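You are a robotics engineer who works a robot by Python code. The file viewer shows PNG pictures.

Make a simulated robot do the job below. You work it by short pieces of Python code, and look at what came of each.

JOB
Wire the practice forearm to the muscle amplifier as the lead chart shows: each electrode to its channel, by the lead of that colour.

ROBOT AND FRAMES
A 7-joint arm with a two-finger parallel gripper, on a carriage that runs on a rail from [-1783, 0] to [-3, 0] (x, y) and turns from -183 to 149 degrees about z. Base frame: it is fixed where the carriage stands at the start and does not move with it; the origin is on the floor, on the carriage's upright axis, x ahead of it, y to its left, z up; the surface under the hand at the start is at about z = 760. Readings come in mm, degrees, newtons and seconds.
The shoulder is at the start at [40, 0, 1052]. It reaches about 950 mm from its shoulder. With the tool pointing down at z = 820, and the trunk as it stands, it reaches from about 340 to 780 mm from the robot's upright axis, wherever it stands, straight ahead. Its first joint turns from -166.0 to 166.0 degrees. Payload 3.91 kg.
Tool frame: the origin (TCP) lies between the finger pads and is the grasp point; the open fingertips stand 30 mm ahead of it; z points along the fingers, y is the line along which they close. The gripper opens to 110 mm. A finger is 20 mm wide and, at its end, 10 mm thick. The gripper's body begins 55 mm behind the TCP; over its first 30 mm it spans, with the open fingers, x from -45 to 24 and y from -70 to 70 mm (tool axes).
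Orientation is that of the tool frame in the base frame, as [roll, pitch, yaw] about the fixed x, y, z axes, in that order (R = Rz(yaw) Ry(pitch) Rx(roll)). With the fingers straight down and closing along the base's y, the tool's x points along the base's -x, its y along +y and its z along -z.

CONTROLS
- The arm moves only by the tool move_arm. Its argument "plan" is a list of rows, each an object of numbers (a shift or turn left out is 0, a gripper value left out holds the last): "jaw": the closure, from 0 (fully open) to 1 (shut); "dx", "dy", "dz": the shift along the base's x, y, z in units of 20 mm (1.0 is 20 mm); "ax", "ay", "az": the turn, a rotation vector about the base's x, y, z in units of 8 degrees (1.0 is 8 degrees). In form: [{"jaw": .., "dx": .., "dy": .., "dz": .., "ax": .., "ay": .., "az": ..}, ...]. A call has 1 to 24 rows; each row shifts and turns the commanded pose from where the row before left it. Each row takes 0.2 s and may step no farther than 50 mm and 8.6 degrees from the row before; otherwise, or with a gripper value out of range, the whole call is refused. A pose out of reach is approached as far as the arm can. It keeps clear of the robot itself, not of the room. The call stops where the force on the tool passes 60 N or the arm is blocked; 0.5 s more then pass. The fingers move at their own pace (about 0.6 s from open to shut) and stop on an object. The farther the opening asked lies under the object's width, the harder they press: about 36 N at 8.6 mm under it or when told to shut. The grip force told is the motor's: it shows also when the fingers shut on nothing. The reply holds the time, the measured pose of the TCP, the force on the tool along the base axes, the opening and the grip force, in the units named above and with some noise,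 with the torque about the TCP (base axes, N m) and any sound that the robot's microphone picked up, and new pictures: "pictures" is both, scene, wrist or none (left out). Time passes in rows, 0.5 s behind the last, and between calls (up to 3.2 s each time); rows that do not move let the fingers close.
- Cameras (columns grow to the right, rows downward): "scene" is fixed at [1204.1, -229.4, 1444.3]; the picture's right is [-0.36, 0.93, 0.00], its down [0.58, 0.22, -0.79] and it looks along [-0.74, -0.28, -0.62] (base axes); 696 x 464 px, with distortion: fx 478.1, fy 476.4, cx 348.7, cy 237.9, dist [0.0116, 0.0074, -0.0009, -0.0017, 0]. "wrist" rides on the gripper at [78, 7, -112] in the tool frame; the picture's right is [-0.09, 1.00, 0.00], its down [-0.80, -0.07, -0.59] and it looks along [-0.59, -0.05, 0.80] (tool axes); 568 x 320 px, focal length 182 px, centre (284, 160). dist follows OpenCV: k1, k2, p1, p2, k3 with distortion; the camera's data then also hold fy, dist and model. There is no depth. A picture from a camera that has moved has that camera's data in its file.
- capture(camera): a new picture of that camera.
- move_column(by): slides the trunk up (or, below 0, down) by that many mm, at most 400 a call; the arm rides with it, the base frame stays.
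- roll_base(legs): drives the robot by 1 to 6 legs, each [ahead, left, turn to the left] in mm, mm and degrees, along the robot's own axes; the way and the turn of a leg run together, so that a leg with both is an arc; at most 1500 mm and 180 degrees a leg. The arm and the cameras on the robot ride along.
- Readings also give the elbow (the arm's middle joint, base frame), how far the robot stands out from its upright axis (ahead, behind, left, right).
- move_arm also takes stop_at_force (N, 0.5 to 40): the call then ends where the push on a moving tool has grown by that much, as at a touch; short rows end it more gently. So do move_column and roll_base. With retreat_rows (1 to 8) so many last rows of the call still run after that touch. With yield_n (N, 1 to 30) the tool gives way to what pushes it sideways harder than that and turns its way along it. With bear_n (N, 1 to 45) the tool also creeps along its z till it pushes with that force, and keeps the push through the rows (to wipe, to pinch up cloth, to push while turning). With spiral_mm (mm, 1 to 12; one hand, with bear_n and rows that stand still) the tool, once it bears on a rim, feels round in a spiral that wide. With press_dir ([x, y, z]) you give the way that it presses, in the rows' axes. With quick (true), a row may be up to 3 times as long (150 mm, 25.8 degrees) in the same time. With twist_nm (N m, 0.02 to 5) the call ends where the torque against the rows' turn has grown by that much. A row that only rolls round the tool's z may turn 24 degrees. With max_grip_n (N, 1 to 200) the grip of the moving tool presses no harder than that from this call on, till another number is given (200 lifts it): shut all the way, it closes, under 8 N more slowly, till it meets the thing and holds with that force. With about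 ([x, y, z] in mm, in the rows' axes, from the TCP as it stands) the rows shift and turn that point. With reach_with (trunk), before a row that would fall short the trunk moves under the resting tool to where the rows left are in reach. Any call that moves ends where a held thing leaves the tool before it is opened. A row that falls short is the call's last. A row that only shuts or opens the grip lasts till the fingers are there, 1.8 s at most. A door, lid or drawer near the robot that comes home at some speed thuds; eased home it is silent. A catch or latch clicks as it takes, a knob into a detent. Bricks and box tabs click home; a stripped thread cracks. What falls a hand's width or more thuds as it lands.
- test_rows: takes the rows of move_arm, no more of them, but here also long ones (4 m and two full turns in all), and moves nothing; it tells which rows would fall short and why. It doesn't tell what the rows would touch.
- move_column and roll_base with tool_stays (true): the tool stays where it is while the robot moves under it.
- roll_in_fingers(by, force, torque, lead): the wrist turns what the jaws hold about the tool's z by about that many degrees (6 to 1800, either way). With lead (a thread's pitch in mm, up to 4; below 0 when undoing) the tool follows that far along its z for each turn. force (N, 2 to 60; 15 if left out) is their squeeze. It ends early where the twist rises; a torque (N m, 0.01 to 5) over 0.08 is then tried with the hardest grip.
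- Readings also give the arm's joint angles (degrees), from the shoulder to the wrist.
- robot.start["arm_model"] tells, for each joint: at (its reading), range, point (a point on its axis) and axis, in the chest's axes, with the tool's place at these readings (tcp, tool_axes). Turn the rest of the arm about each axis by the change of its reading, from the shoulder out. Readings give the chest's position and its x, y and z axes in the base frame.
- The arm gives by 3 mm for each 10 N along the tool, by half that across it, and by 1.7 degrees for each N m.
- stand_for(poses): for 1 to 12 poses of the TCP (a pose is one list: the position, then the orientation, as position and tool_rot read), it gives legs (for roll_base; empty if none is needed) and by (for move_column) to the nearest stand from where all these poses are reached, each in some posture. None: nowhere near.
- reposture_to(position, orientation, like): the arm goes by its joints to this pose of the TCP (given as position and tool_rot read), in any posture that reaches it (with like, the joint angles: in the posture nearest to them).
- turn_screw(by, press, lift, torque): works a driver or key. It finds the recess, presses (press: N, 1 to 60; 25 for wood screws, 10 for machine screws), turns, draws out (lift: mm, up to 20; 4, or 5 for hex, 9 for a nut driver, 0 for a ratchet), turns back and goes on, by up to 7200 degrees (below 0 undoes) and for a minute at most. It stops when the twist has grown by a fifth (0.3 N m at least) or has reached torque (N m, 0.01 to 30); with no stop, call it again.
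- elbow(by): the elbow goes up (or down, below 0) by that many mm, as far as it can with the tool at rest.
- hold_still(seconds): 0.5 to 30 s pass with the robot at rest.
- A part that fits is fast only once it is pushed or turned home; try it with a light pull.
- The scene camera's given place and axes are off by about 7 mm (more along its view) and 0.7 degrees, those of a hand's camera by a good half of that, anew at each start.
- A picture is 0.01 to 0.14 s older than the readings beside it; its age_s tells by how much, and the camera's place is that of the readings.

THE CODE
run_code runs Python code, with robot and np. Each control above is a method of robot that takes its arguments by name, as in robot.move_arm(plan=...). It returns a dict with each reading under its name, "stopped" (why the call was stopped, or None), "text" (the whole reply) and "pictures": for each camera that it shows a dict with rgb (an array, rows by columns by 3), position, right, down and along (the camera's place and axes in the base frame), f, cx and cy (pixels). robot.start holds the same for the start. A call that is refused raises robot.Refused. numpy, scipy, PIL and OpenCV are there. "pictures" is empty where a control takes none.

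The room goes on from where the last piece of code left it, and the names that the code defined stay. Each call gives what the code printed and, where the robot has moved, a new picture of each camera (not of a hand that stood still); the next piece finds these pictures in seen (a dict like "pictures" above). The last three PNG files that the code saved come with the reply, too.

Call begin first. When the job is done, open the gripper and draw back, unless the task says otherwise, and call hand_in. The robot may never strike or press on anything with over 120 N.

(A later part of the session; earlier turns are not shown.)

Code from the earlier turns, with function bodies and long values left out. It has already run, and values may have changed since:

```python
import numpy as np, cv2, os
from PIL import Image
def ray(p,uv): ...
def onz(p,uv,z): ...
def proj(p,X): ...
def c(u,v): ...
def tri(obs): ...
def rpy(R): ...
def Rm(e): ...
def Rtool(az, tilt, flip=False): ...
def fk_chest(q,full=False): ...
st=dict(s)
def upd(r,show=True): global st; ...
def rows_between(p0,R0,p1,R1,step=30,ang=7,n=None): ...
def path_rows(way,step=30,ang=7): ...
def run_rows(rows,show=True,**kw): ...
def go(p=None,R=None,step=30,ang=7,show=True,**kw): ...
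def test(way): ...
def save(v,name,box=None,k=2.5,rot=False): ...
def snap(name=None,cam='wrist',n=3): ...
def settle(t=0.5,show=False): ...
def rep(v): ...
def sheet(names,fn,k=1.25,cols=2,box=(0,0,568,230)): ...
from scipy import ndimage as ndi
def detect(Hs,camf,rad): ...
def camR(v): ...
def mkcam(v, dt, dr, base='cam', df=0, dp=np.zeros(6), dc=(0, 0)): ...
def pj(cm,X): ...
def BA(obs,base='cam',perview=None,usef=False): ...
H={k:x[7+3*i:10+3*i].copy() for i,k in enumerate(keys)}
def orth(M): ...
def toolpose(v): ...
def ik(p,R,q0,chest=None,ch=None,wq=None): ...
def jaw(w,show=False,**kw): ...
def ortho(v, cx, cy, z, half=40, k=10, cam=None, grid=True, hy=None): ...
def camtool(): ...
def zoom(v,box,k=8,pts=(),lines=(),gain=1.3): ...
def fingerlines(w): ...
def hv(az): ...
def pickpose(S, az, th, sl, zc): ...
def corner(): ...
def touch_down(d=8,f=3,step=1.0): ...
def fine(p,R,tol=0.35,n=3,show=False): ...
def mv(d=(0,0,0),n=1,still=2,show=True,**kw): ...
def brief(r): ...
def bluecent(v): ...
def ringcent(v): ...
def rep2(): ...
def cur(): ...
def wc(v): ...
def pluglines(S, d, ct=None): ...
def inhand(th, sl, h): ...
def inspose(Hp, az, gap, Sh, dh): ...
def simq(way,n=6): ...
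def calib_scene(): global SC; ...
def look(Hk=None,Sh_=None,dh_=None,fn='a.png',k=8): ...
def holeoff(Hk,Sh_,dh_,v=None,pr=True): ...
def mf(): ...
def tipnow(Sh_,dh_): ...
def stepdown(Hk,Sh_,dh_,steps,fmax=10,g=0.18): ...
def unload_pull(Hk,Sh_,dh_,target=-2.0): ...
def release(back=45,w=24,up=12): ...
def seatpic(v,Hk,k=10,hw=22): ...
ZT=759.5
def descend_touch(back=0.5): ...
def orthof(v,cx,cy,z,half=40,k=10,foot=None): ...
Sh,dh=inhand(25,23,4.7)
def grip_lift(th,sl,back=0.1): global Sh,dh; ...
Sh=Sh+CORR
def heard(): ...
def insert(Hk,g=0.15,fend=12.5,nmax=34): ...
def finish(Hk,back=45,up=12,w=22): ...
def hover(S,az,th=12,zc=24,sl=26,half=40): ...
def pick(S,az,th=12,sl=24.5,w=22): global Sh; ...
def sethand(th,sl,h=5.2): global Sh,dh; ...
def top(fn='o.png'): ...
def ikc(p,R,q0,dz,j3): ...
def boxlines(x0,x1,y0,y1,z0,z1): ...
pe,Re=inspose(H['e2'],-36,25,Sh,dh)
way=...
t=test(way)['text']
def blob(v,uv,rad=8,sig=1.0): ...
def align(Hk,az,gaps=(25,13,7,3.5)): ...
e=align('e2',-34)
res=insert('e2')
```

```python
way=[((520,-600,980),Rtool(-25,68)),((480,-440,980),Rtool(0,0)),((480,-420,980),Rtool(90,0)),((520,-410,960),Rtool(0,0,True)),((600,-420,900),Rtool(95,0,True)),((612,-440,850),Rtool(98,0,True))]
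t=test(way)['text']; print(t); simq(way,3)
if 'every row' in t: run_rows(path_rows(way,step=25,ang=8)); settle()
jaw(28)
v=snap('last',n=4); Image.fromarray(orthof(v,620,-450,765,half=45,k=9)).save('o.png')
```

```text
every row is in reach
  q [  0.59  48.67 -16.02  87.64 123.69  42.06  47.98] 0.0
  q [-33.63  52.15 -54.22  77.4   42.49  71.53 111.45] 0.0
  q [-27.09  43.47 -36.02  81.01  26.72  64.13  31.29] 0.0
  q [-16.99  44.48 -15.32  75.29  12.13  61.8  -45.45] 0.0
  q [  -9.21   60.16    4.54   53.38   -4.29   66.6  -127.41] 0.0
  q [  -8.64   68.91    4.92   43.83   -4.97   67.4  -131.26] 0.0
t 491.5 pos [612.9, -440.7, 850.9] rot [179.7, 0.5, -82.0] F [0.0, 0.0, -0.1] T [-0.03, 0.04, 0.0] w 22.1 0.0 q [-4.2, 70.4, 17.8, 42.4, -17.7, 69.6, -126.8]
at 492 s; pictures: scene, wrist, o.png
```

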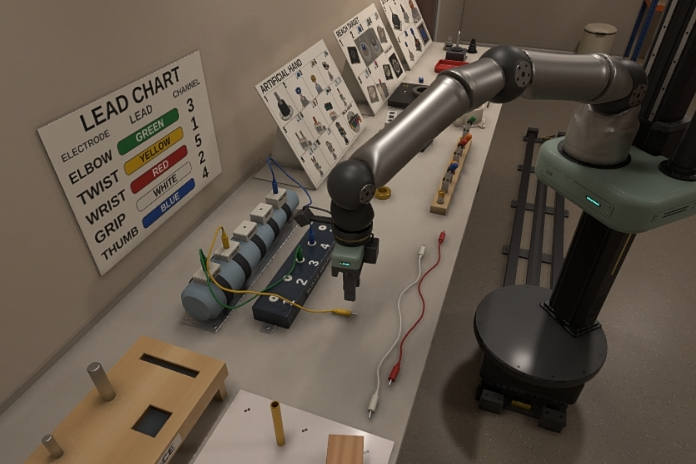

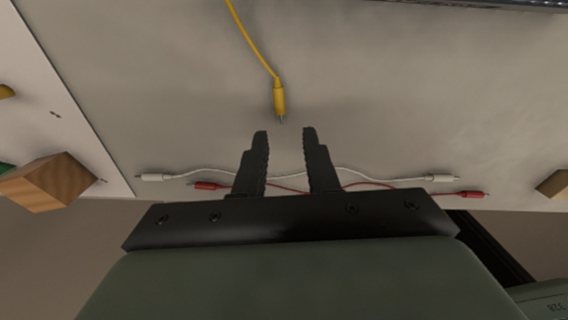

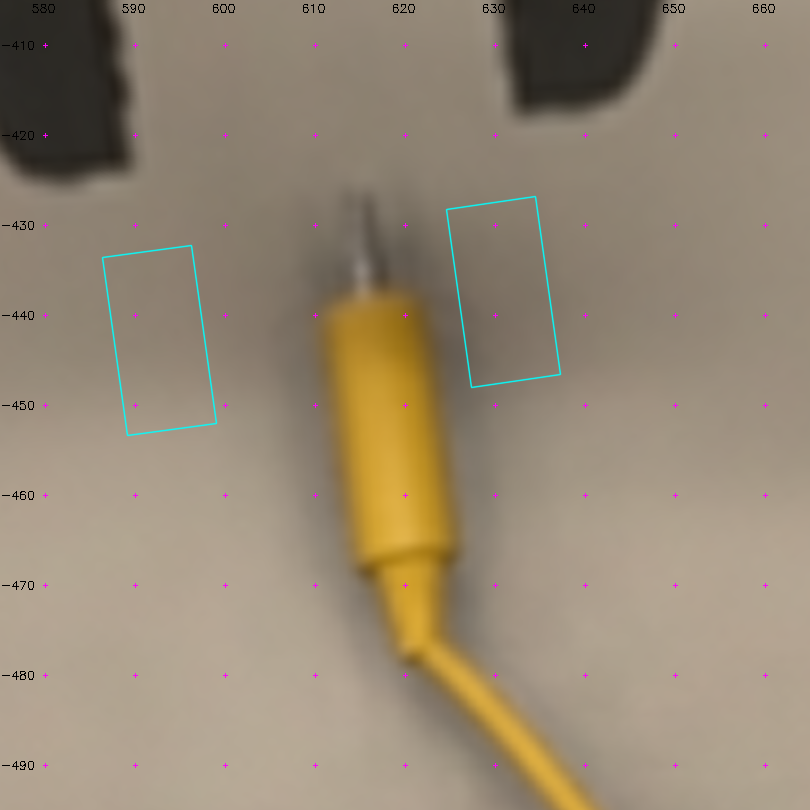

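```python
Sy=np.array([616.3,-439.3]); azy=98
jaw(22)
p,R=pickpose(Sy,azy,0,24.5,ZT+14); print(test([(p,R),(p-[0,0,15],R)])['text']); go(p,R,show=False); fine(p,R,tol=0.8,n=2)
mv((0,0,ZT+5-corner()[2]),n=4,stop_at_force=3,still=0,show=False)
descend_touch(0.6); jaw(0,True); settle()
mv((0,0,1.5),show=False); mv((-48,4,0),n=8); mv((0,0,-0.6),show=False)
jaw(17); settle()
L=corner(); R=Rtool(azy,12,True); L[2]=ZT+2
print(test([(L-R@np.array([10,0,30.]),R)])['text'])
rows=rows_between(np.zeros(3),cur()[1],np.zeros(3),R,ang=2); 
p0,R0=cur(); upd(robot.move_arm(plan=rows+[dict(dx=0.)]*2,about=list(map(float,R0@np.array([10,0,30.])))))
print(corner())
v=snap('last',n=4); Image.fromarray(orthof(v,572,-450,765,half=40,k=10)).save('o.png')
```

```text
every row is in reach
t 498.7 pos [620.4, -453.8, 789.8] rot [179.9, -0.1, -81.9] F [-0.4, 0.8, 0.5] T [0.01, -0.03, -0.02] w 22.1 0.0 q [-5.3, 79.8, 17.2, 32.2, -18.3, 69.5, -128.5] ["stopped in row 9: the force on the tool changed by as much as was asked; the commanded pose now lies on the row's line, as far along as the tool got"]
touch: corner z 759.99 F [-0.24  0.3   2.34]
clear: F [0.18 0.14 0.43] corner [ 621.18 -464.26  760.  ]
t 502.0 pos [621.4, -454.1, 789.7] rot [179.9, -0.1, -81.9] F [0.6, -0.5, 0.3] T [0.01, 0.02, -0.01] w 10.7 36.0 q [-5.4, 80.1, 17.2, 31.5, -18.2, 69.8, -128.7] ['mean force: [-0.22, -0.18, 0.27]']
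t 505.3 pos [571.6, -451.1, 792.8] rot [179.9, -0.1, -81.9] F [0.4, 0.9, 0.6] T [0.04, 0.0, -0.02] w 10.7 36.0 q [-0.3, 69.2, 16.8, 54.9, -18.7, 58.1, -126.9] ['mean force: [-0.17, -0.33, 0.05]']
every row is in reach
t 509.1 pos [574.3, -457.2, 792.8] rot [-179.9, 12.0, -82.0] F [-0.4, -0.3, -0.1] T [-0.01, 0.02, -0.01] w 16.4 0.1 q [1.2, 78.5, 21.6, 36.1, -13.7, 76.1, -134.1] ['mean force: [-0.28, -0.13, 0.09]']
[ 573.44 -459.36  762.  ]
at 509 s; pictures: scene, wrist, o.png
```

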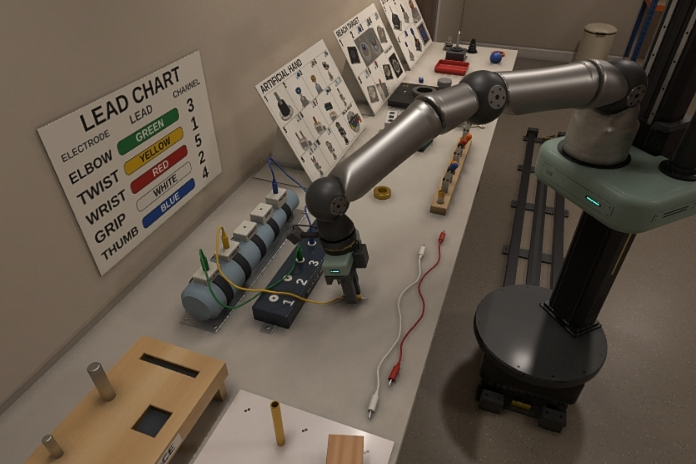

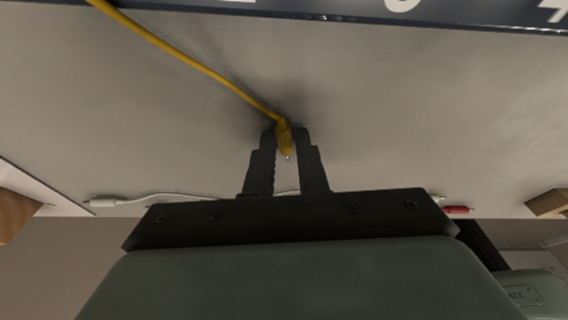

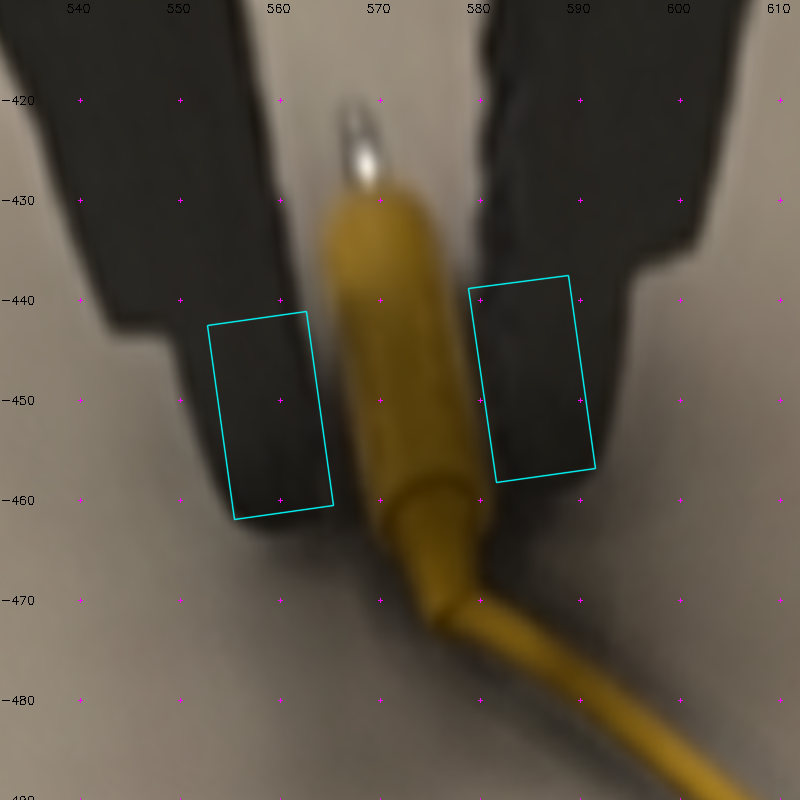

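```python
mv(hv(98)*1.2+[0.6,0,0],show=False)
print(grip_lift(12,24.8))
```

```text
t 511.3 pos [574.0, -455.5, 790.8] rot [180.0, 12.0, -82.0] F [-0.4, 0.2, -0.1] T [0.02, -0.01, -0.01] w 16.4 0.1 q [1.1, 78.8, 21.6, 36.0, -13.7, 75.9, -134.1] ["stopped in row 5: the force on the tool changed by as much as was asked; the commanded pose now lies on the row's line, as far along as the tool got"]
touch: corner z 759.57 F [-0.02  0.01  2.36]
clear: F [ 0.23 -0.14  0.48] corner [ 574.04 -458.79  759.54]
t 514.5 pos [574.1, -455.5, 790.8] rot [-179.9, 11.9, -82.0] F [0.1, -0.5, -0.3] T [0.01, -0.01, 0.02] w 10.4 36.2 q [1.1, 78.8, 21.6, 36.0, -13.7, 75.9, -134.1] ['mean force: [-0.06, 0.06, 0.36]']
t 515.0 pos [574.1, -455.5, 790.8] rot [-179.9, 11.9, -82.0] F [-0.2, -0.1, 0.3] T [0.02, 0.01, 0.03] w 10.4 36.3 q [1.1, 78.8, 21.6, 36.0, -13.7, 75.9, -134.1] ['mean force: [0.08, 0.04, 0.03]']
t 515.9 pos [574.1, -455.5, 794.4] rot [-179.9, 11.9, -82.0] F [0.5, 0.4, -0.8] T [-0.02, 0.01, 0.0] w 10.4 35.6 q [1.2, 78.4, 21.6, 36.2, -13.7, 76.1, -134.0] ['mean force: [-0.11, -0.51, -0.17]']
t 517.2 pos [573.9, -455.5, 813.7] rot [-179.9, 11.9, -82.0] F [0.5, 0.4, -0.1] T [0.01, 0.02, 0.03] w 10.4 36.3 q [1.3, 76.5, 21.7, 37.1, -13.5, 77.0, -133.8] ['mean force: [0.3, 0.01, -0.41]']
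True
at 517 s; pictures: scene, wrist, a.png
```

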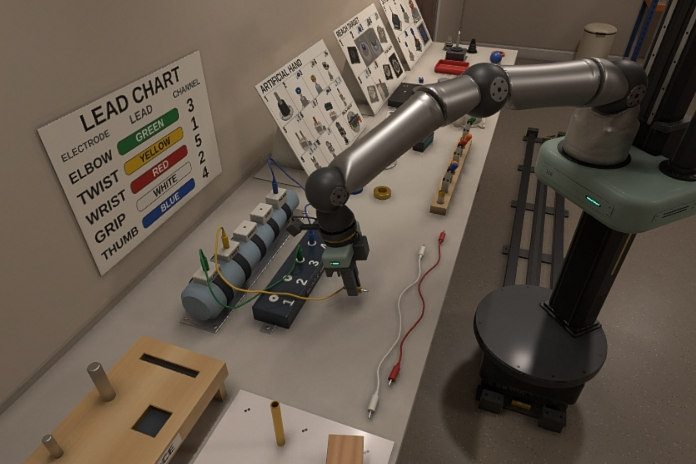

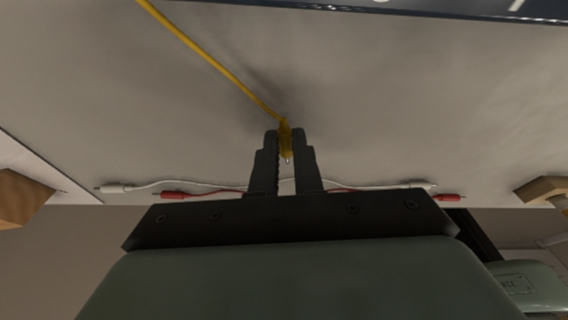

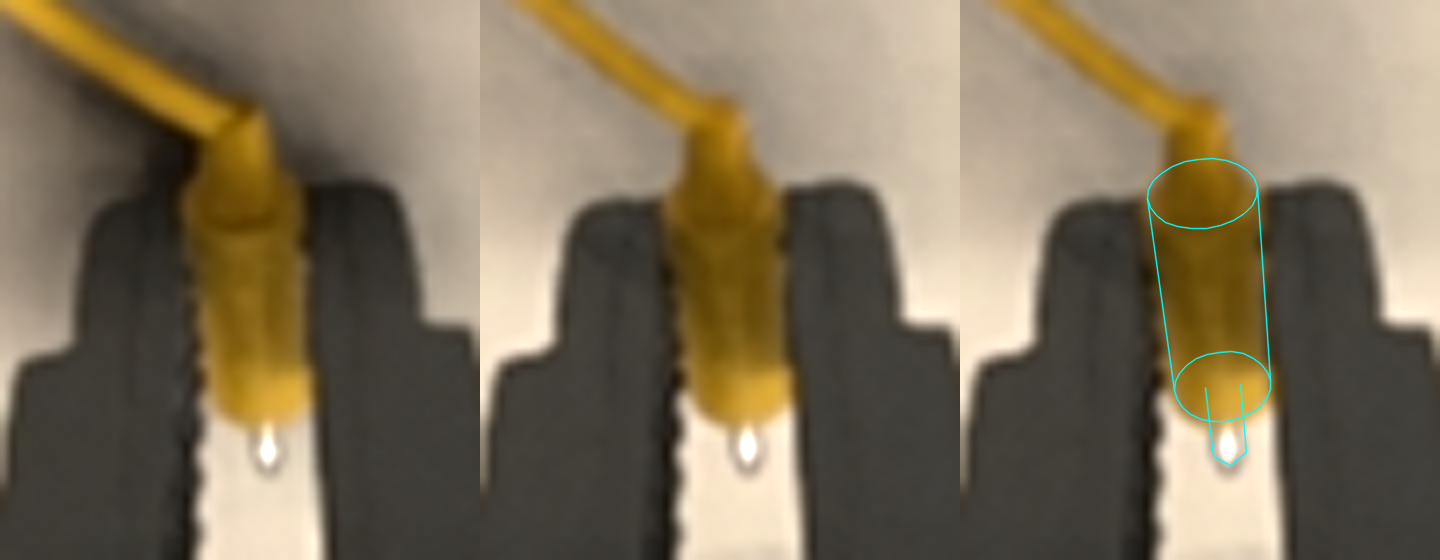

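```python
sethand(12,25.8)
pe,Re=inspose(H['c1'],-65,25,Sh,dh); print(pe)
way=[((585,-460,870),Rtool(98,0,True)),((630,-480,900),Rtool(-75,35)),((665,-530,905),Rtool(-65,72)),(pe+[0,0,35],Re),(pe,Re),(pe-[0,0,44],Re)]
t=test(way)['text']; print(t); simq(way,3)
if 'every row' in t: run_rows(path_rows(way[:4],step=10,ang=4)); settle(1.0); v=look('c1',Sh,dh)
```

```text
[ 646.88 -560.59  855.57]
every row is in reach
  q [  -0.63   65.85   18.15   48.81  -17.92   67.47 -128.26] 0.0
  q [ -15.67   57.42   -1.29   65.14  -39.     37.78 -108.13] 0.0
  q [ -35.76   70.41  -38.32   70.17 -106.4    19.42  -23.41] 0.02
  q [ -32.38   73.61  -37.27   69.58 -120.03   26.57   -9.93] 0.0
  q [ -31.58   77.51  -36.44   67.13 -119.41   28.2    -9.09] 0.0
  q [ -30.41   82.73  -35.52   63.02 -117.7    29.94   -9.18] 0.0
t 523.9 pos [648.3, -560.3, 889.8] rot [-178.7, -77.9, -66.5] F [0.3, 0.3, -0.3] T [-0.01, -0.01, 0.04] w 10.4 36.4 q [-46.7, 100.7, -86.2, 69.2, -42.6, -6.2, -39.0] 
tip [ 658.3  -583.45  854.96] dir [ 0.  0. -1.] ('tip-hole', array([ 0.8 , -0.1 , 59.39]))
at 525 s; pictures: scene, wrist, a.png
```

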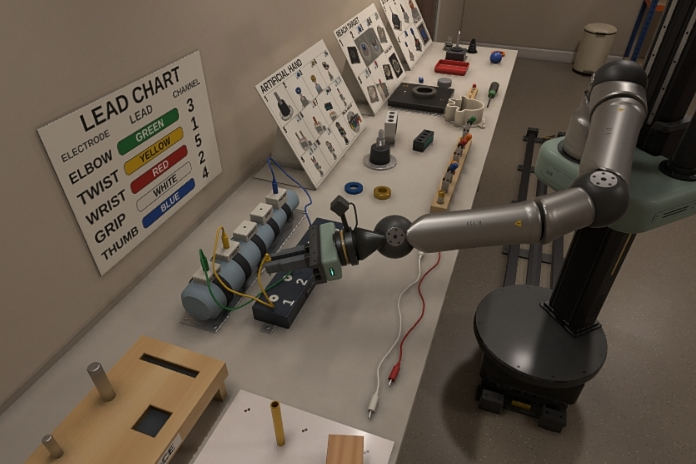

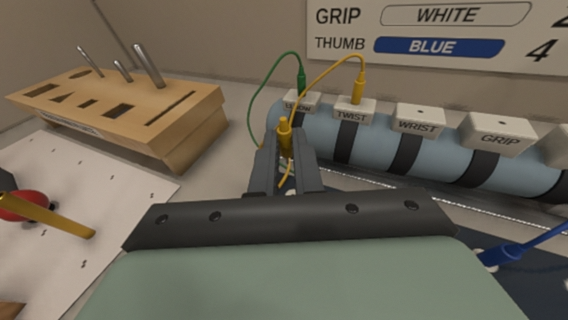

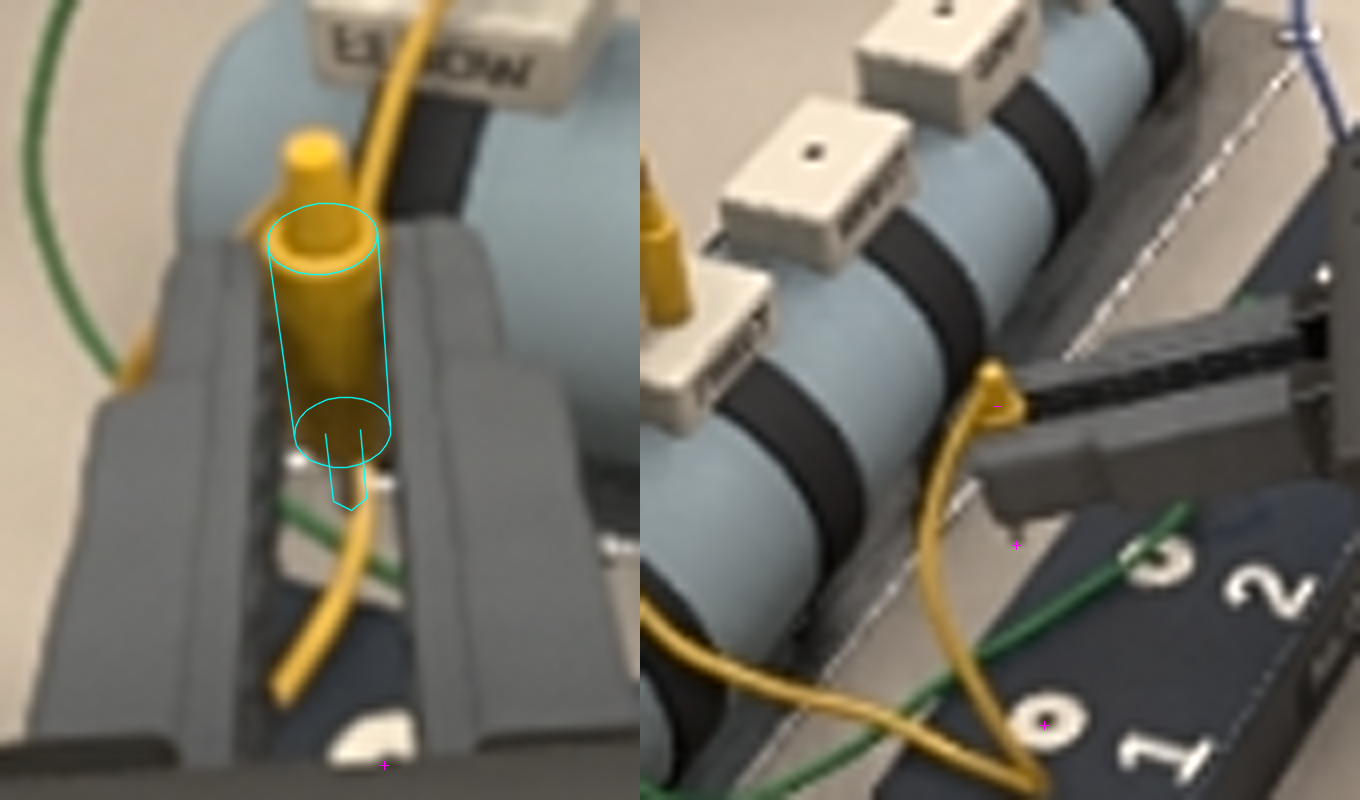

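```python
print(st['elbow'])
way=[((692,-575,892),Re),((692,-595,850),Re),((660,-575,850),Re),(pe,Re)]
t=test(way)['text']; print(t)
if 'every row' in t: run_rows(path_rows(way,step=7,ang=4),stop_at_force=8); settle(1.0); v=look('c1',Sh,dh); print(st['elbow'])
```

```text
[402.7, -58.8, 982.4]
every row is in reach
t 531.3 pos [647.8, -561.7, 854.9] rot [178.9, -77.8, -63.7] F [-0.3, 1.1, -0.3] T [-0.01, 0.0, -0.02] w 10.4 36.5 q [-46.0, 105.6, -88.4, 67.2, -43.0, -5.7, -34.0] 
tip [ 657.47 -584.5   820.15] dir [-0.  0. -1.] ('tip-hole', array([-0.03, -1.15, 24.58]))
[395.7, -67.1, 954.8]
at 532 s; pictures: scene, wrist, a.png
```

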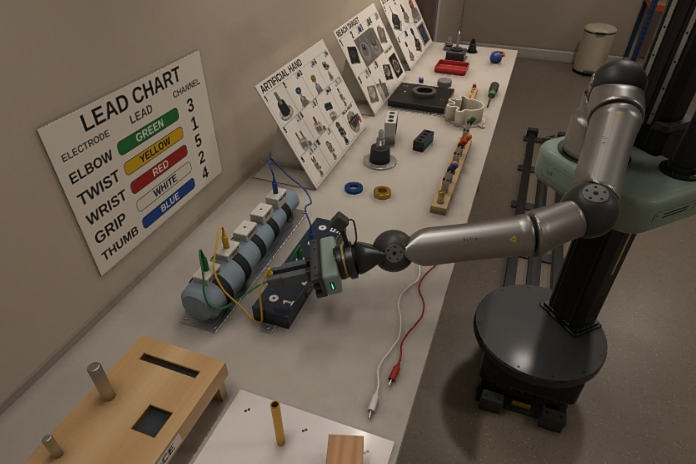

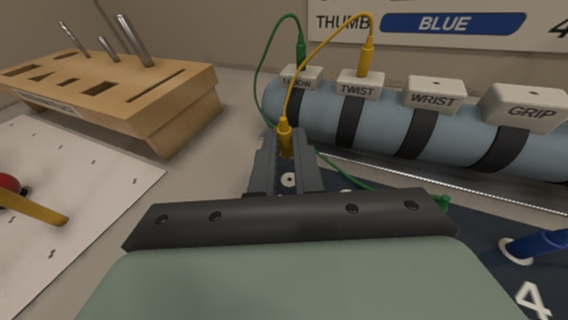

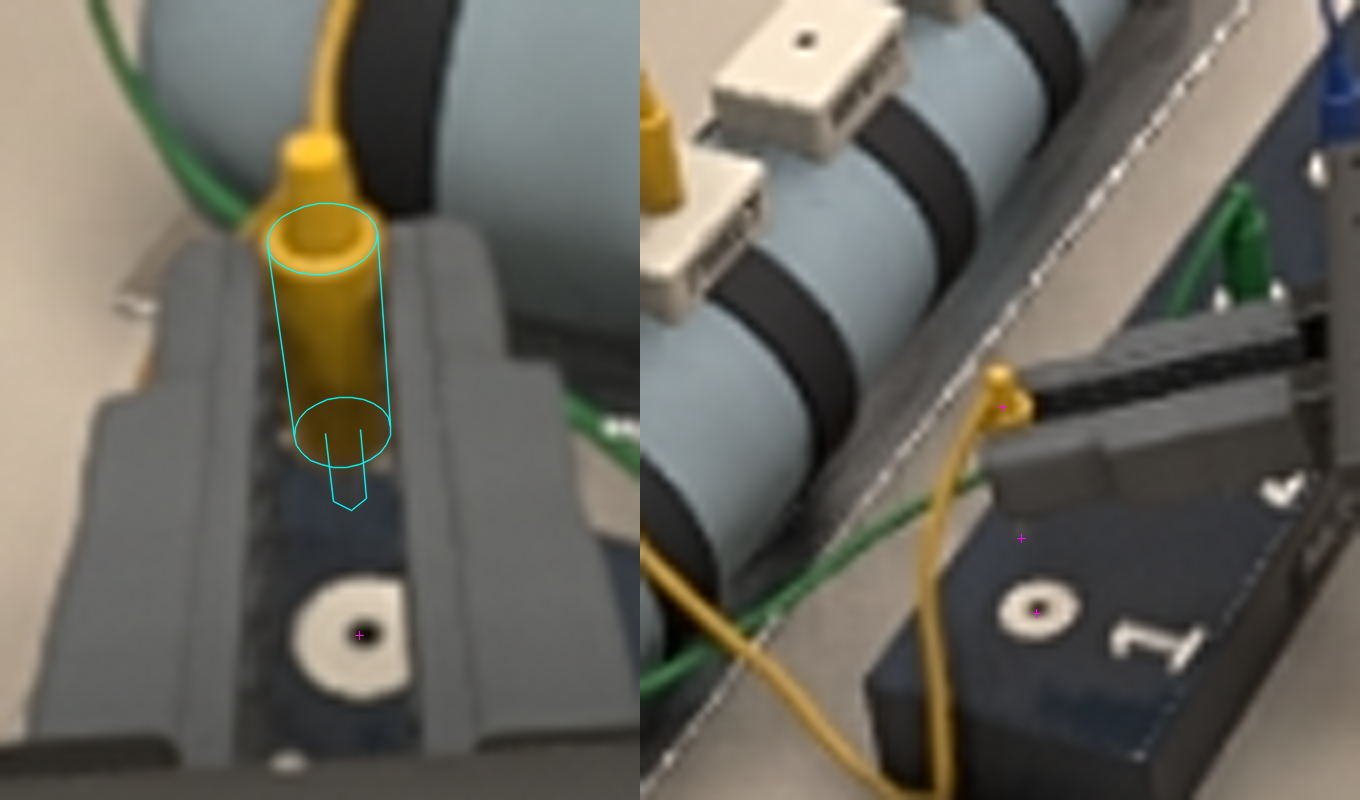

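```python
upd(robot.elbow(by=150)); print(st['elbow'])
e=align('c1',-65); print(e); brief(st)
v=look('c1',Sh,dh)
```

```text
t 535.0 pos [648.1, -561.7, 855.3] rot [178.9, -77.8, -63.7] F [0.6, 0.8, -0.6] T [-0.06, -0.02, 0.02] w 10.4 36.0 q [-42.7, 90.6, -65.3, 67.5, 61.3, -11.4, -162.0] ['out of reach, approached as far as the arm can: row 1']
[403.3, -81.0, 1034.2]
hole px [289.83 178.63] score 21.9 seen-map [-0.19 -0.66] hole-tip seen [ -1.    -0.38 -25.25] map [ -0.81   0.28 -25.25]
hole px [288.93 171.83] score 16.5 seen-map [-1.36 -0.72] hole-tip seen [ -0.71  -0.25 -13.36] map [  0.65   0.47 -13.36]
hole px [287.5  168.35] score 13.3 seen-map [-1.09 -0.12] hole-tip seen [ 0.52 -0.19 -8.14] map [ 1.61 -0.07 -8.14]
hole px [287.97 165.51] score 11.5 seen-map [-1.55 -0.1 ] hole-tip seen [-0.54  0.25 -2.75] map [ 1.01  0.35 -2.75]
[-0.34  0.13 -2.75]
t 539.9 pos [647.1, -560.4, 833.4] rot [178.2, -78.1, -63.0] F [0.3, -0.2, 0.0] T [-0.02, 0.01, 0.03] w 10.4 36.0 q [-44.2, 98.0, -73.8, 66.0, 58.5, -7.2, -149.0] ['mean force: [-0.51, -0.01, 0.13]']
tip [ 656.48 -583.7   798.32] dir [-0. -0. -1.] ('tip-hole', array([-1.01, -0.35,  2.75]))
at 540 s; pictures: scene, wrist, a.png
```

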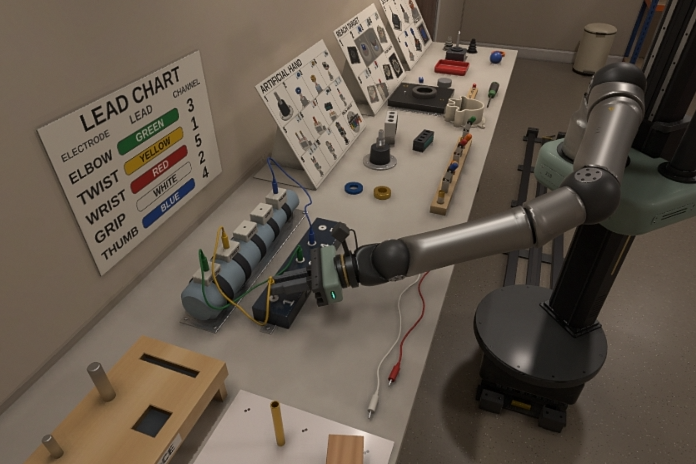

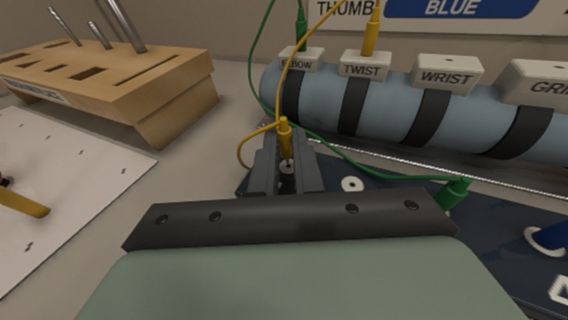

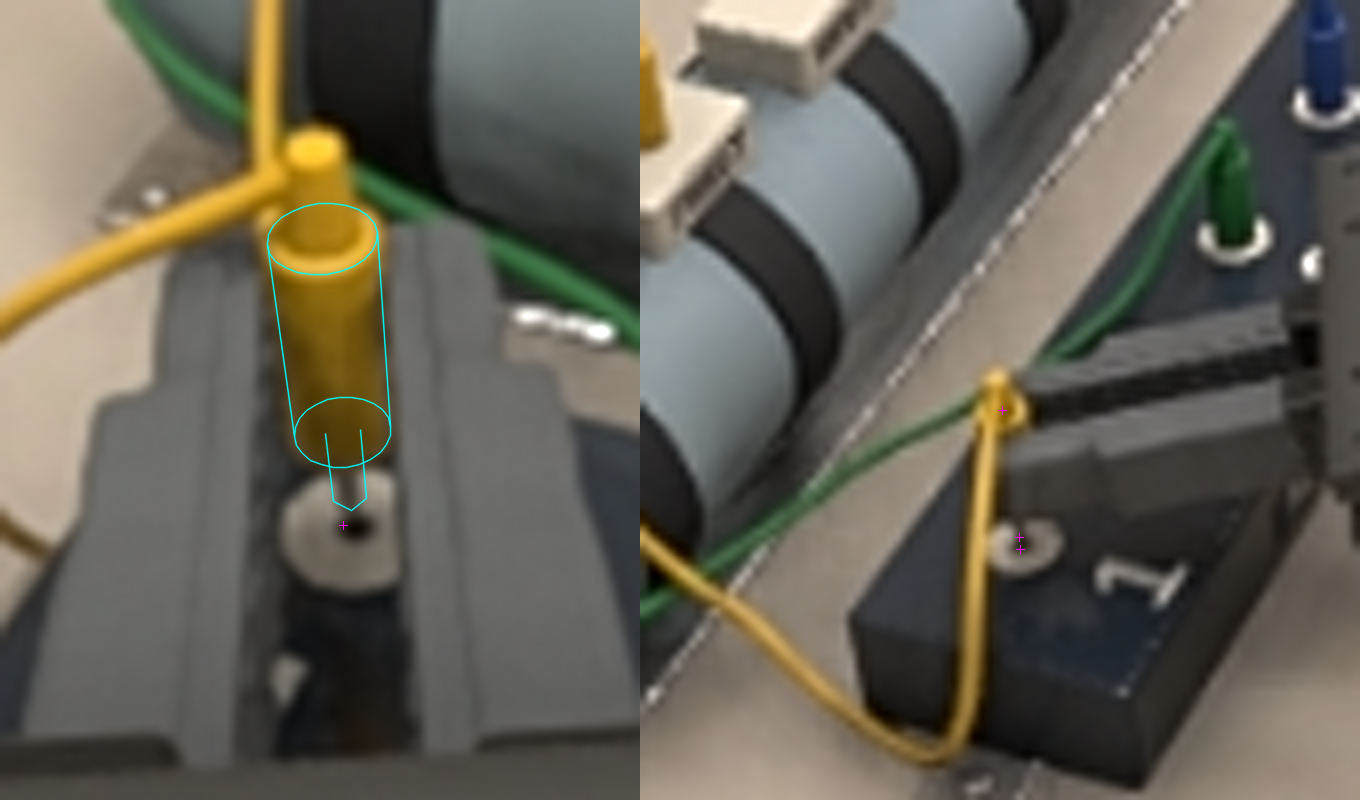

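```python
mv((-0.3,0.1,0),show=False)
res=insert('c1'); print(res)
if res=='home': finish('c1',back=50,up=14)
else: v=look('c1',Sh,dh)
```

```text
0 tip-hole [-1.47 -1.36  2.07] F [ 0.24 -0.06 -0.61] w 10.4  
1 tip-hole [-1.71 -0.97  0.82] F [-0.22 -0.05  0.26] w 10.4  
2 tip-hole [-1.75 -0.89 -1.01] F [-0.04 -0.06 -0.13] w 10.4  
3 tip-hole [-1.4  -1.22 -1.76] F [0.22 0.65 0.13] w 10.4  
4 tip-hole [-0.94 -0.9  -2.26] F [-1.42  1.52  1.21] w 10.4  
5 tip-hole [-1.35 -0.62 -3.1 ] F [-0.82 -0.38  1.3 ] w 10.4  
6 tip-hole [-1.66 -1.18 -3.19] F [ 0.32 -0.27  1.59] w 10.4  
7 tip-hole [-0.49 -0.64 -4.52] F [ 0.02 -0.78  3.21] w 10.4  
8 tip-hole [-1.65 -0.78 -5.84] F [ 0.34 -0.41  2.32] w 10.4  
9 tip-hole [-1.15 -0.58 -8.15] F [-1.1   1.47  2.81] w 10.4  
10 tip-hole [-1.4  -0.93 -7.85] F [0.37 0.35 3.67] w 10.4  
11 tip-hole [-0.61 -0.28 -8.11] F [ 0.61 -0.8   4.6 ] w 10.4  
12 tip-hole [-0.84 -0.54 -8.36] F [-1.51  1.85  6.26] w 10.4  
13 tip-hole [-1.4  -0.65 -8.7 ] F [0.18 0.47 5.99] w 10.4  
14 tip-hole [-1.58 -0.79 -9.02] F [-0.29 -0.35  6.86] w 10.4  
15 tip-hole [-0.96 -0.96 -9.23] F [ 1.14 -1.61  7.13] w 10.4  
16 tip-hole [ -0.61  -0.57 -10.26] F [ 0.86 -1.09  9.1 ] w 10.4  
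17 tip-hole [ -1.17  -0.52 -12.73] F [-0.57 -0.79  7.37] w 10.4  ['heard: snap']
18 tip-hole [ -0.94  -0.38 -13.66] F [ 0.56 -0.42  7.62] w 10.4  
19 tip-hole [ -1.39  -0.88 -13.46] F [ 0.35 -0.1   6.31] w 10.4  
20 tip-hole [ -0.75  -0.12 -13.98] F [0.51 0.09 8.99] w 10.4  
21 tip-hole [ -0.9   -0.66 -14.14] F [ 0.76  0.3  11.09] w 10.4  
home
pull: depth before -14.1 now [ -0.51  -0.06 -13.94] F [-2.84 -1.21 -2.08]
press: [ -0.58  -0.3  -13.83] F [ 0.08 -0.35  4.26]
t 569.2 pos [624.9, -516.4, 837.9] rot [179.3, -77.8, -64.2] F [0.1, -0.8, -0.2] T [-0.02, -0.02, -0.02] w 21.6 0.0 q [-51.0, 92.2, -66.9, 78.8, 49.9, -13.5, -145.0] ['mean force: [-0.17, 0.34, 0.09]']
at 569 s; pictures: scene, wrist, a.png
```

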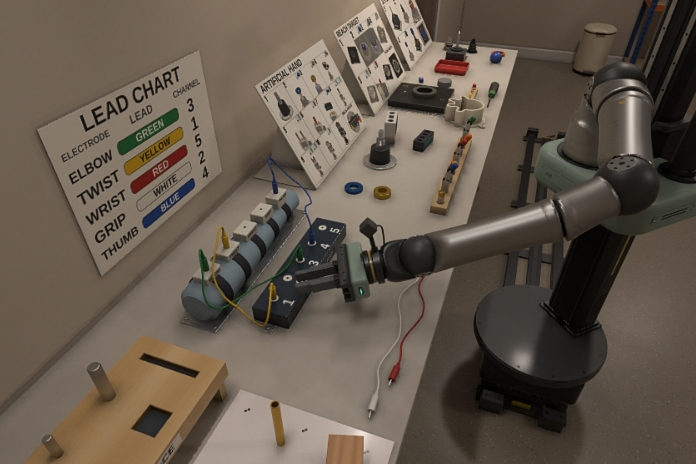

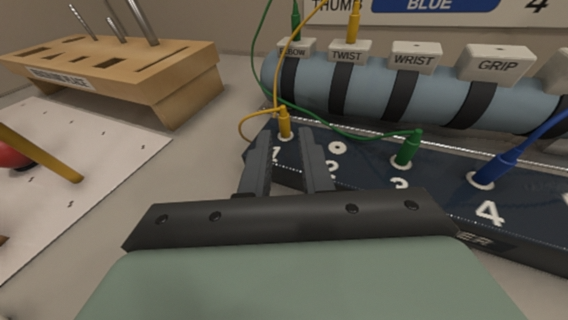

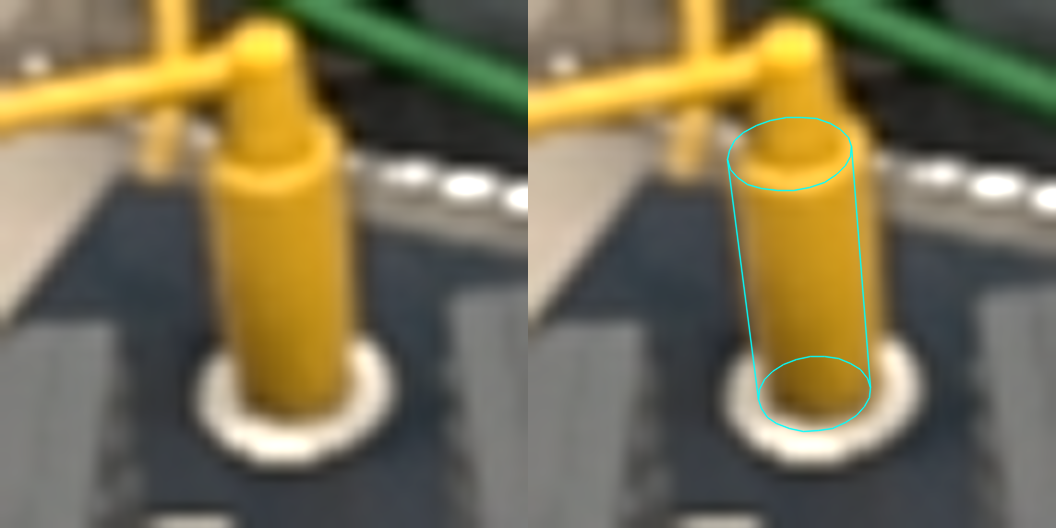

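```python
go((590,-470,930),Rtool(-64,72),step=20)
go((520,-400,1030),Rtool(-55,55),step=20)
r=upd(robot.reposture_to(position=[430,-330,1030],orientation=list(map(float,rpy(Rtool(0,0)))),like=[-10,20,-5,105,5,55,135]))
print(st['elbow'])
```

```text
t 570.9 pos [591.4, -469.4, 929.3] rot [179.5, -72.5, -63.2] F [-0.2, 0.4, -0.2] T [-0.01, -0.02, 0.03] w 21.6 0.0 q [-55.0, 68.8, -58.3, 96.5, 30.9, -17.5, -146.8] 
t 572.9 pos [519.5, -399.3, 1029.9] rot [-179.7, -55.0, -55.6] F [0.1, 1.0, -0.2] T [-0.01, -0.01, 0.01] w 21.6 0.0 q [-55.1, 32.5, -50.4, 113.5, 4.2, -6.4, -153.3] 
t 578.9 pos [430.7, -328.5, 1030.0] rot [179.8, 0.0, -0.1] F [-0.2, -0.3, -0.4] T [0.0, -0.01, 0.0] w 21.6 0.1 q [-17.4, 21.9, -10.7, 99.9, 4.5, 58.6, 139.4] 
[180.4, -120.8, 1387.7]
at 579 s; pictures: scene, wrist
```

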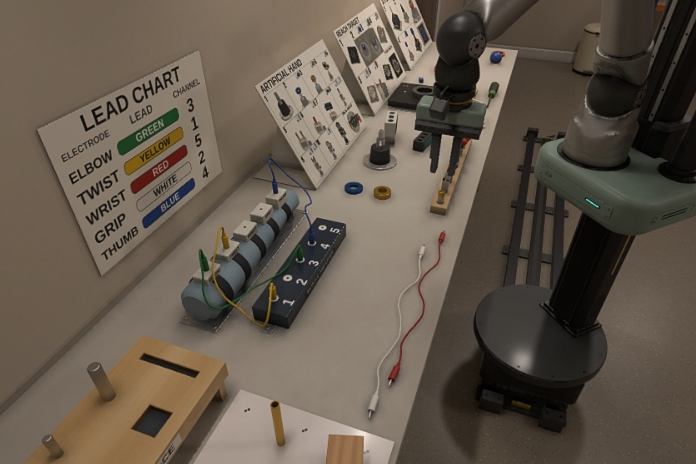

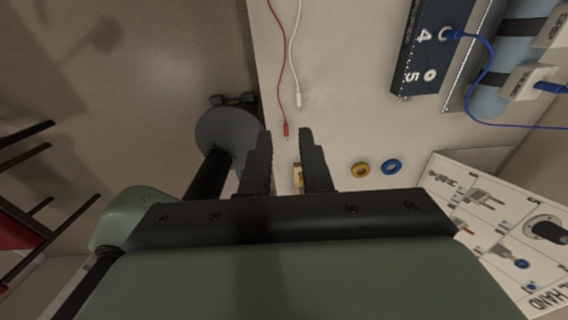

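```python
go((340,-325,880),Rtool(180,10,True),show=False)
hover((301,-324),180)
```

```text
t 581.5 pos [325.2, -323.6, 815.8] rot [179.9, 12.0, 0.0] F [0.4, 0.1, 0.6] T [0.02, -0.02, 0.0] w 21.6 0.0 q [-15.0, 38.7, -12.6, 117.0, 0.0, 34.0, 139.0]
at 582 s; pictures: scene, wrist, o.png
```

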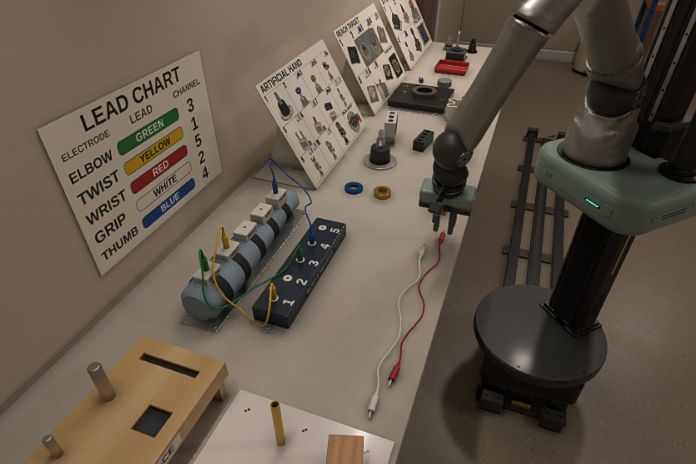

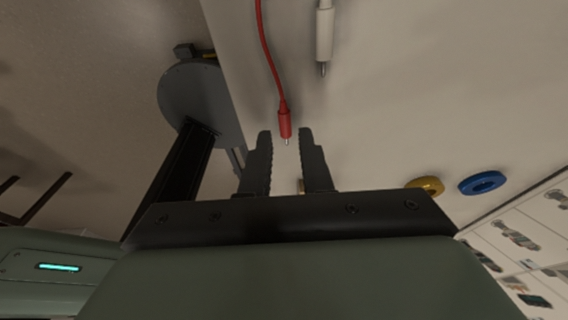

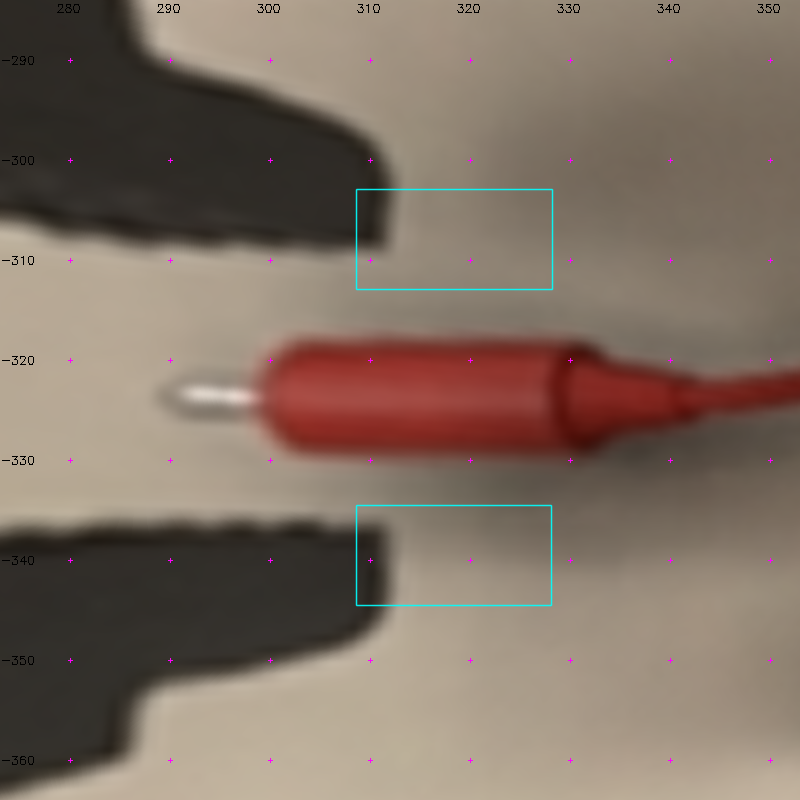

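```python
print(pick((303,-323.7),180,sl=24.5))
```

```text
t 587.2 pos [324.9, -323.0, 791.7] rot [180.0, 12.0, 0.0] F [-0.1, -0.1, -0.4] T [-0.03, -0.01, 0.01] w 21.6 0.0 q [-14.1, 41.9, -11.3, 116.7, -0.5, 31.0, 139.8] ["stopped in row 8: the force on the tool changed by as much as was asked; the commanded pose now lies on the row's line, as far along as the tool got"]
touch: corner z 759.6 F [-0.3   0.2   3.12]
clear: F [-0.46 -0.25 -0.18] corner [ 326.81 -323.14  759.78]
t 589.6 pos [324.7, -322.5, 791.7] rot [180.0, 12.0, 0.0] F [0.2, 0.7, -0.1] T [-0.01, -0.04, 0.01] w 10.7 36.4 q [-14.1, 41.9, -11.4, 116.8, -0.4, 31.0, 139.8] ['mean force: [0.1, -0.02, -0.17]']
t 590.1 pos [324.7, -322.5, 791.7] rot [180.0, 12.0, 0.0] F [-0.1, 0.1, 0.4] T [-0.01, -0.03, -0.02] w 10.7 36.0 q [-14.1, 41.9, -11.4, 116.8, -0.4, 31.0, 139.8] ['mean force: [-0.12, -0.73, 0.21]']
t 591.0 pos [323.4, -322.9, 796.5] rot [180.0, 12.0, 0.0] F [-0.1, -0.4, -0.7] T [-0.02, -0.03, -0.03] w 10.7 35.8 q [-14.2, 41.3, -11.5, 116.9, -0.5, 31.5, 139.7] ['mean force: [-0.23, -0.1, 0.25]']
t 592.3 pos [325.1, -324.5, 812.9] rot [180.0, 12.0, 0.0] F [0.6, 0.4, -0.7] T [0.02, -0.01, 0.02] w 10.7 36.2 q [-14.6, 39.0, -12.0, 117.2, -0.6, 33.5, 139.5] ['mean force: [0.0, -0.1, 0.1]']
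True
at 592 s; pictures: scene, wrist, a.png
```

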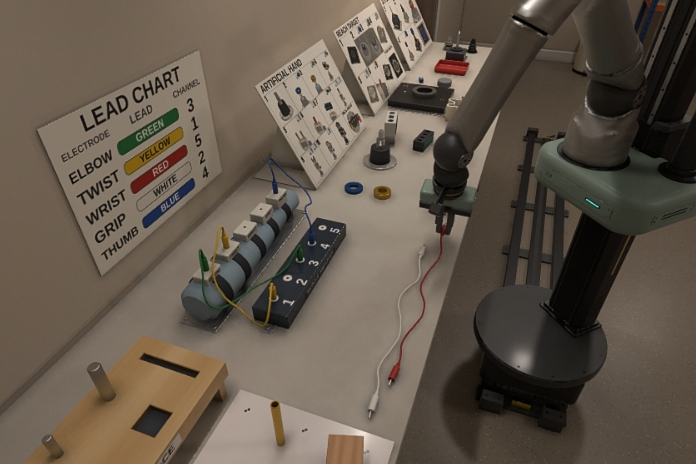

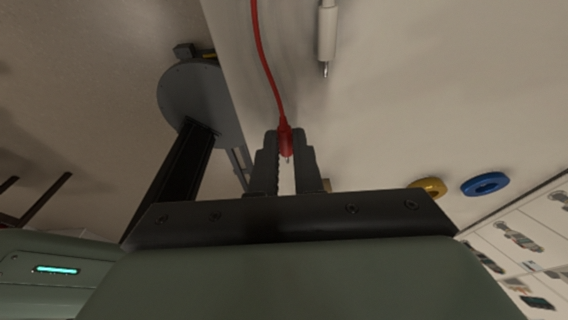

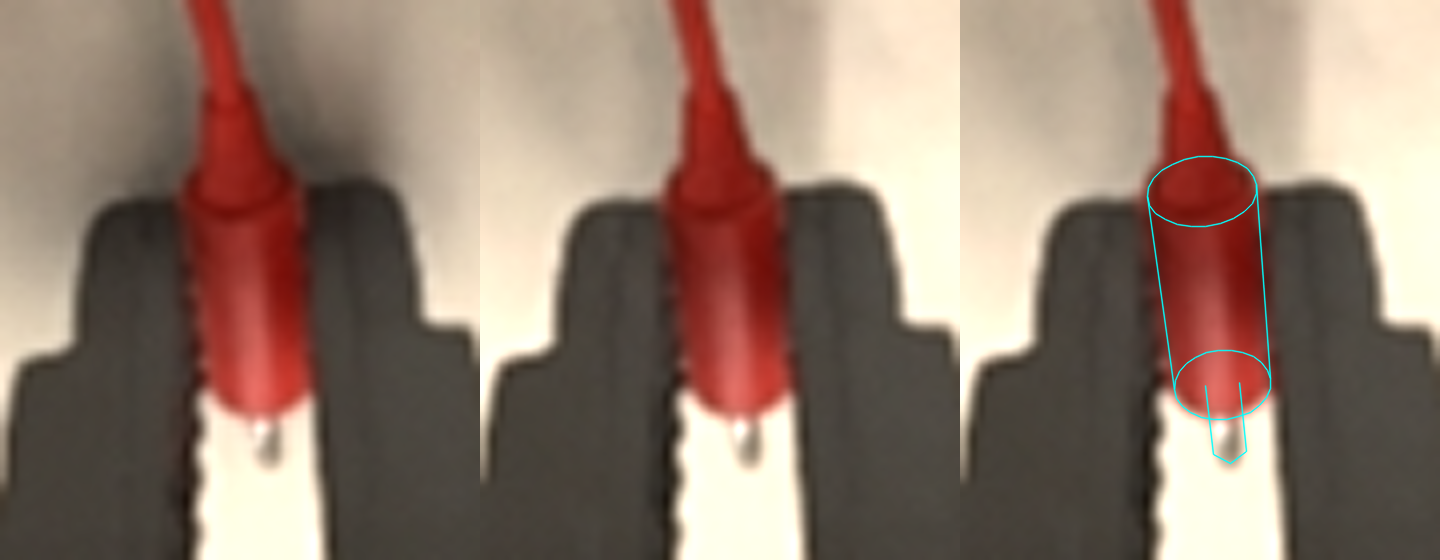

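```python
sethand(12,24.3)
way=[((380,-322,900),Rtool(0,0)),((470,-322,1030),Rtool(0,25)),((530,-322,1130),Rtool(0,42)),((535,-322,1195),Rtool(0,45))]
t=test(way)['text']; print(t); simq(way,3)
if 'every row' in t: run_rows(path_rows(way,step=10,ang=4)); settle(1.5)
```

```text
every row is in reach
  q [-11.63  28.02  -6.89 114.98   5.35  37.28 135.68] 0.0
  q [ -3.14  17.57   3.61 109.35  25.09  35.94 122.56] 0.0
  q [  1.13  14.35   9.5  102.44  40.51  35.46 113.99] 0.0
  q [  0.84  11.55   8.8   96.64  38.83  41.03 118.79] 0.0
t 602.3 pos [535.2, -323.1, 1193.4] rot [179.9, -44.8, -0.1] F [0.3, -0.4, -0.1] T [0.0, 0.0, 0.02] w 10.7 36.0 q [-0.5, 11.5, 7.0, 96.6, 39.3, 41.5, 118.4]
at 604 s; pictures: scene, wrist
```

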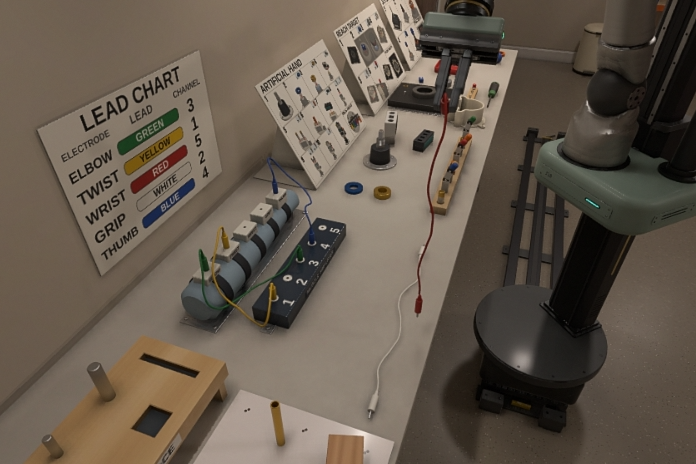

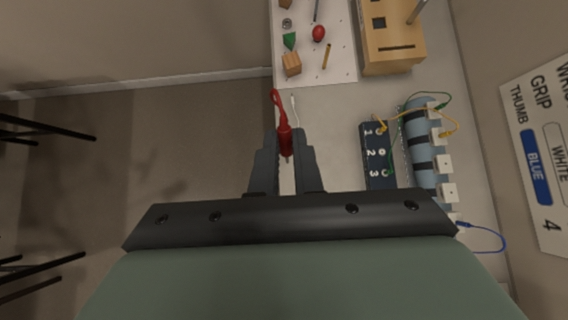

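```python
pe,Re=inspose(H['e3'],-39,25,Sh,dh); print(pe)
way=[((460,-415,1195),Rtool(-8,46)),((460,-420,1135),Rtool(-10,48)),((460,-500,1095),Rtool(-15,60)),((480,-590,1020),Rtool(-24,72)),((515,-668,960),Rtool(-37,78)),(pe,Re),(pe-[0,0,44],Re)]
t=test(way)['text']; print(t); simq(way,3)
if 'every row' in t:
    run_rows(path_rows(way[:1],step=8,ang=3)); settle(2.0)
    run_rows(path_rows(way[1:5],step=9,ang=3)); settle(1.0); top()
```

```text
[ 527.41 -685.09  916.49]
every row is in reach
  q [  8.41  11.25   2.51  97.31  44.6   44.23 110.98] 0.0
  q [ 10.77  13.78   4.9  104.79  55.39  35.67  98.78] 0.0
  q [ 20.51  24.09   9.7  103.01  85.04  33.26  67.8 ] 0.0
  q [ 20.64  40.88   8.25  95.11 119.59  37.32  35.95] 0.0
  q [ 14.17  55.66   3.29  80.16 145.8   37.07  21.13] 0.0
  q [ 12.74  62.64   2.32  73.43 149.95  36.67  18.87] 0.0
  q [ 12.47  67.64   1.88  71.05 151.45  39.1   17.17] 0.0
t 611.1 pos [460.3, -415.0, 1194.8] rot [179.9, -46.2, -7.8] F [-0.9, -0.1, -0.4] T [0.0, 0.02, 0.02] w 10.7 35.8 q [8.3, 11.2, 2.2, 97.3, 44.8, 44.5, 110.6] 
t 622.6 pos [515.3, -668.1, 959.8] rot [179.7, -77.9, -36.4] F [-0.4, -0.2, 0.2] T [0.0, 0.01, -0.03] w 10.7 36.2 q [18.0, 56.1, 9.2, 80.1, 145.0, 35.3, 17.1]
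at 624 s; pictures: scene, wrist, o.png
```

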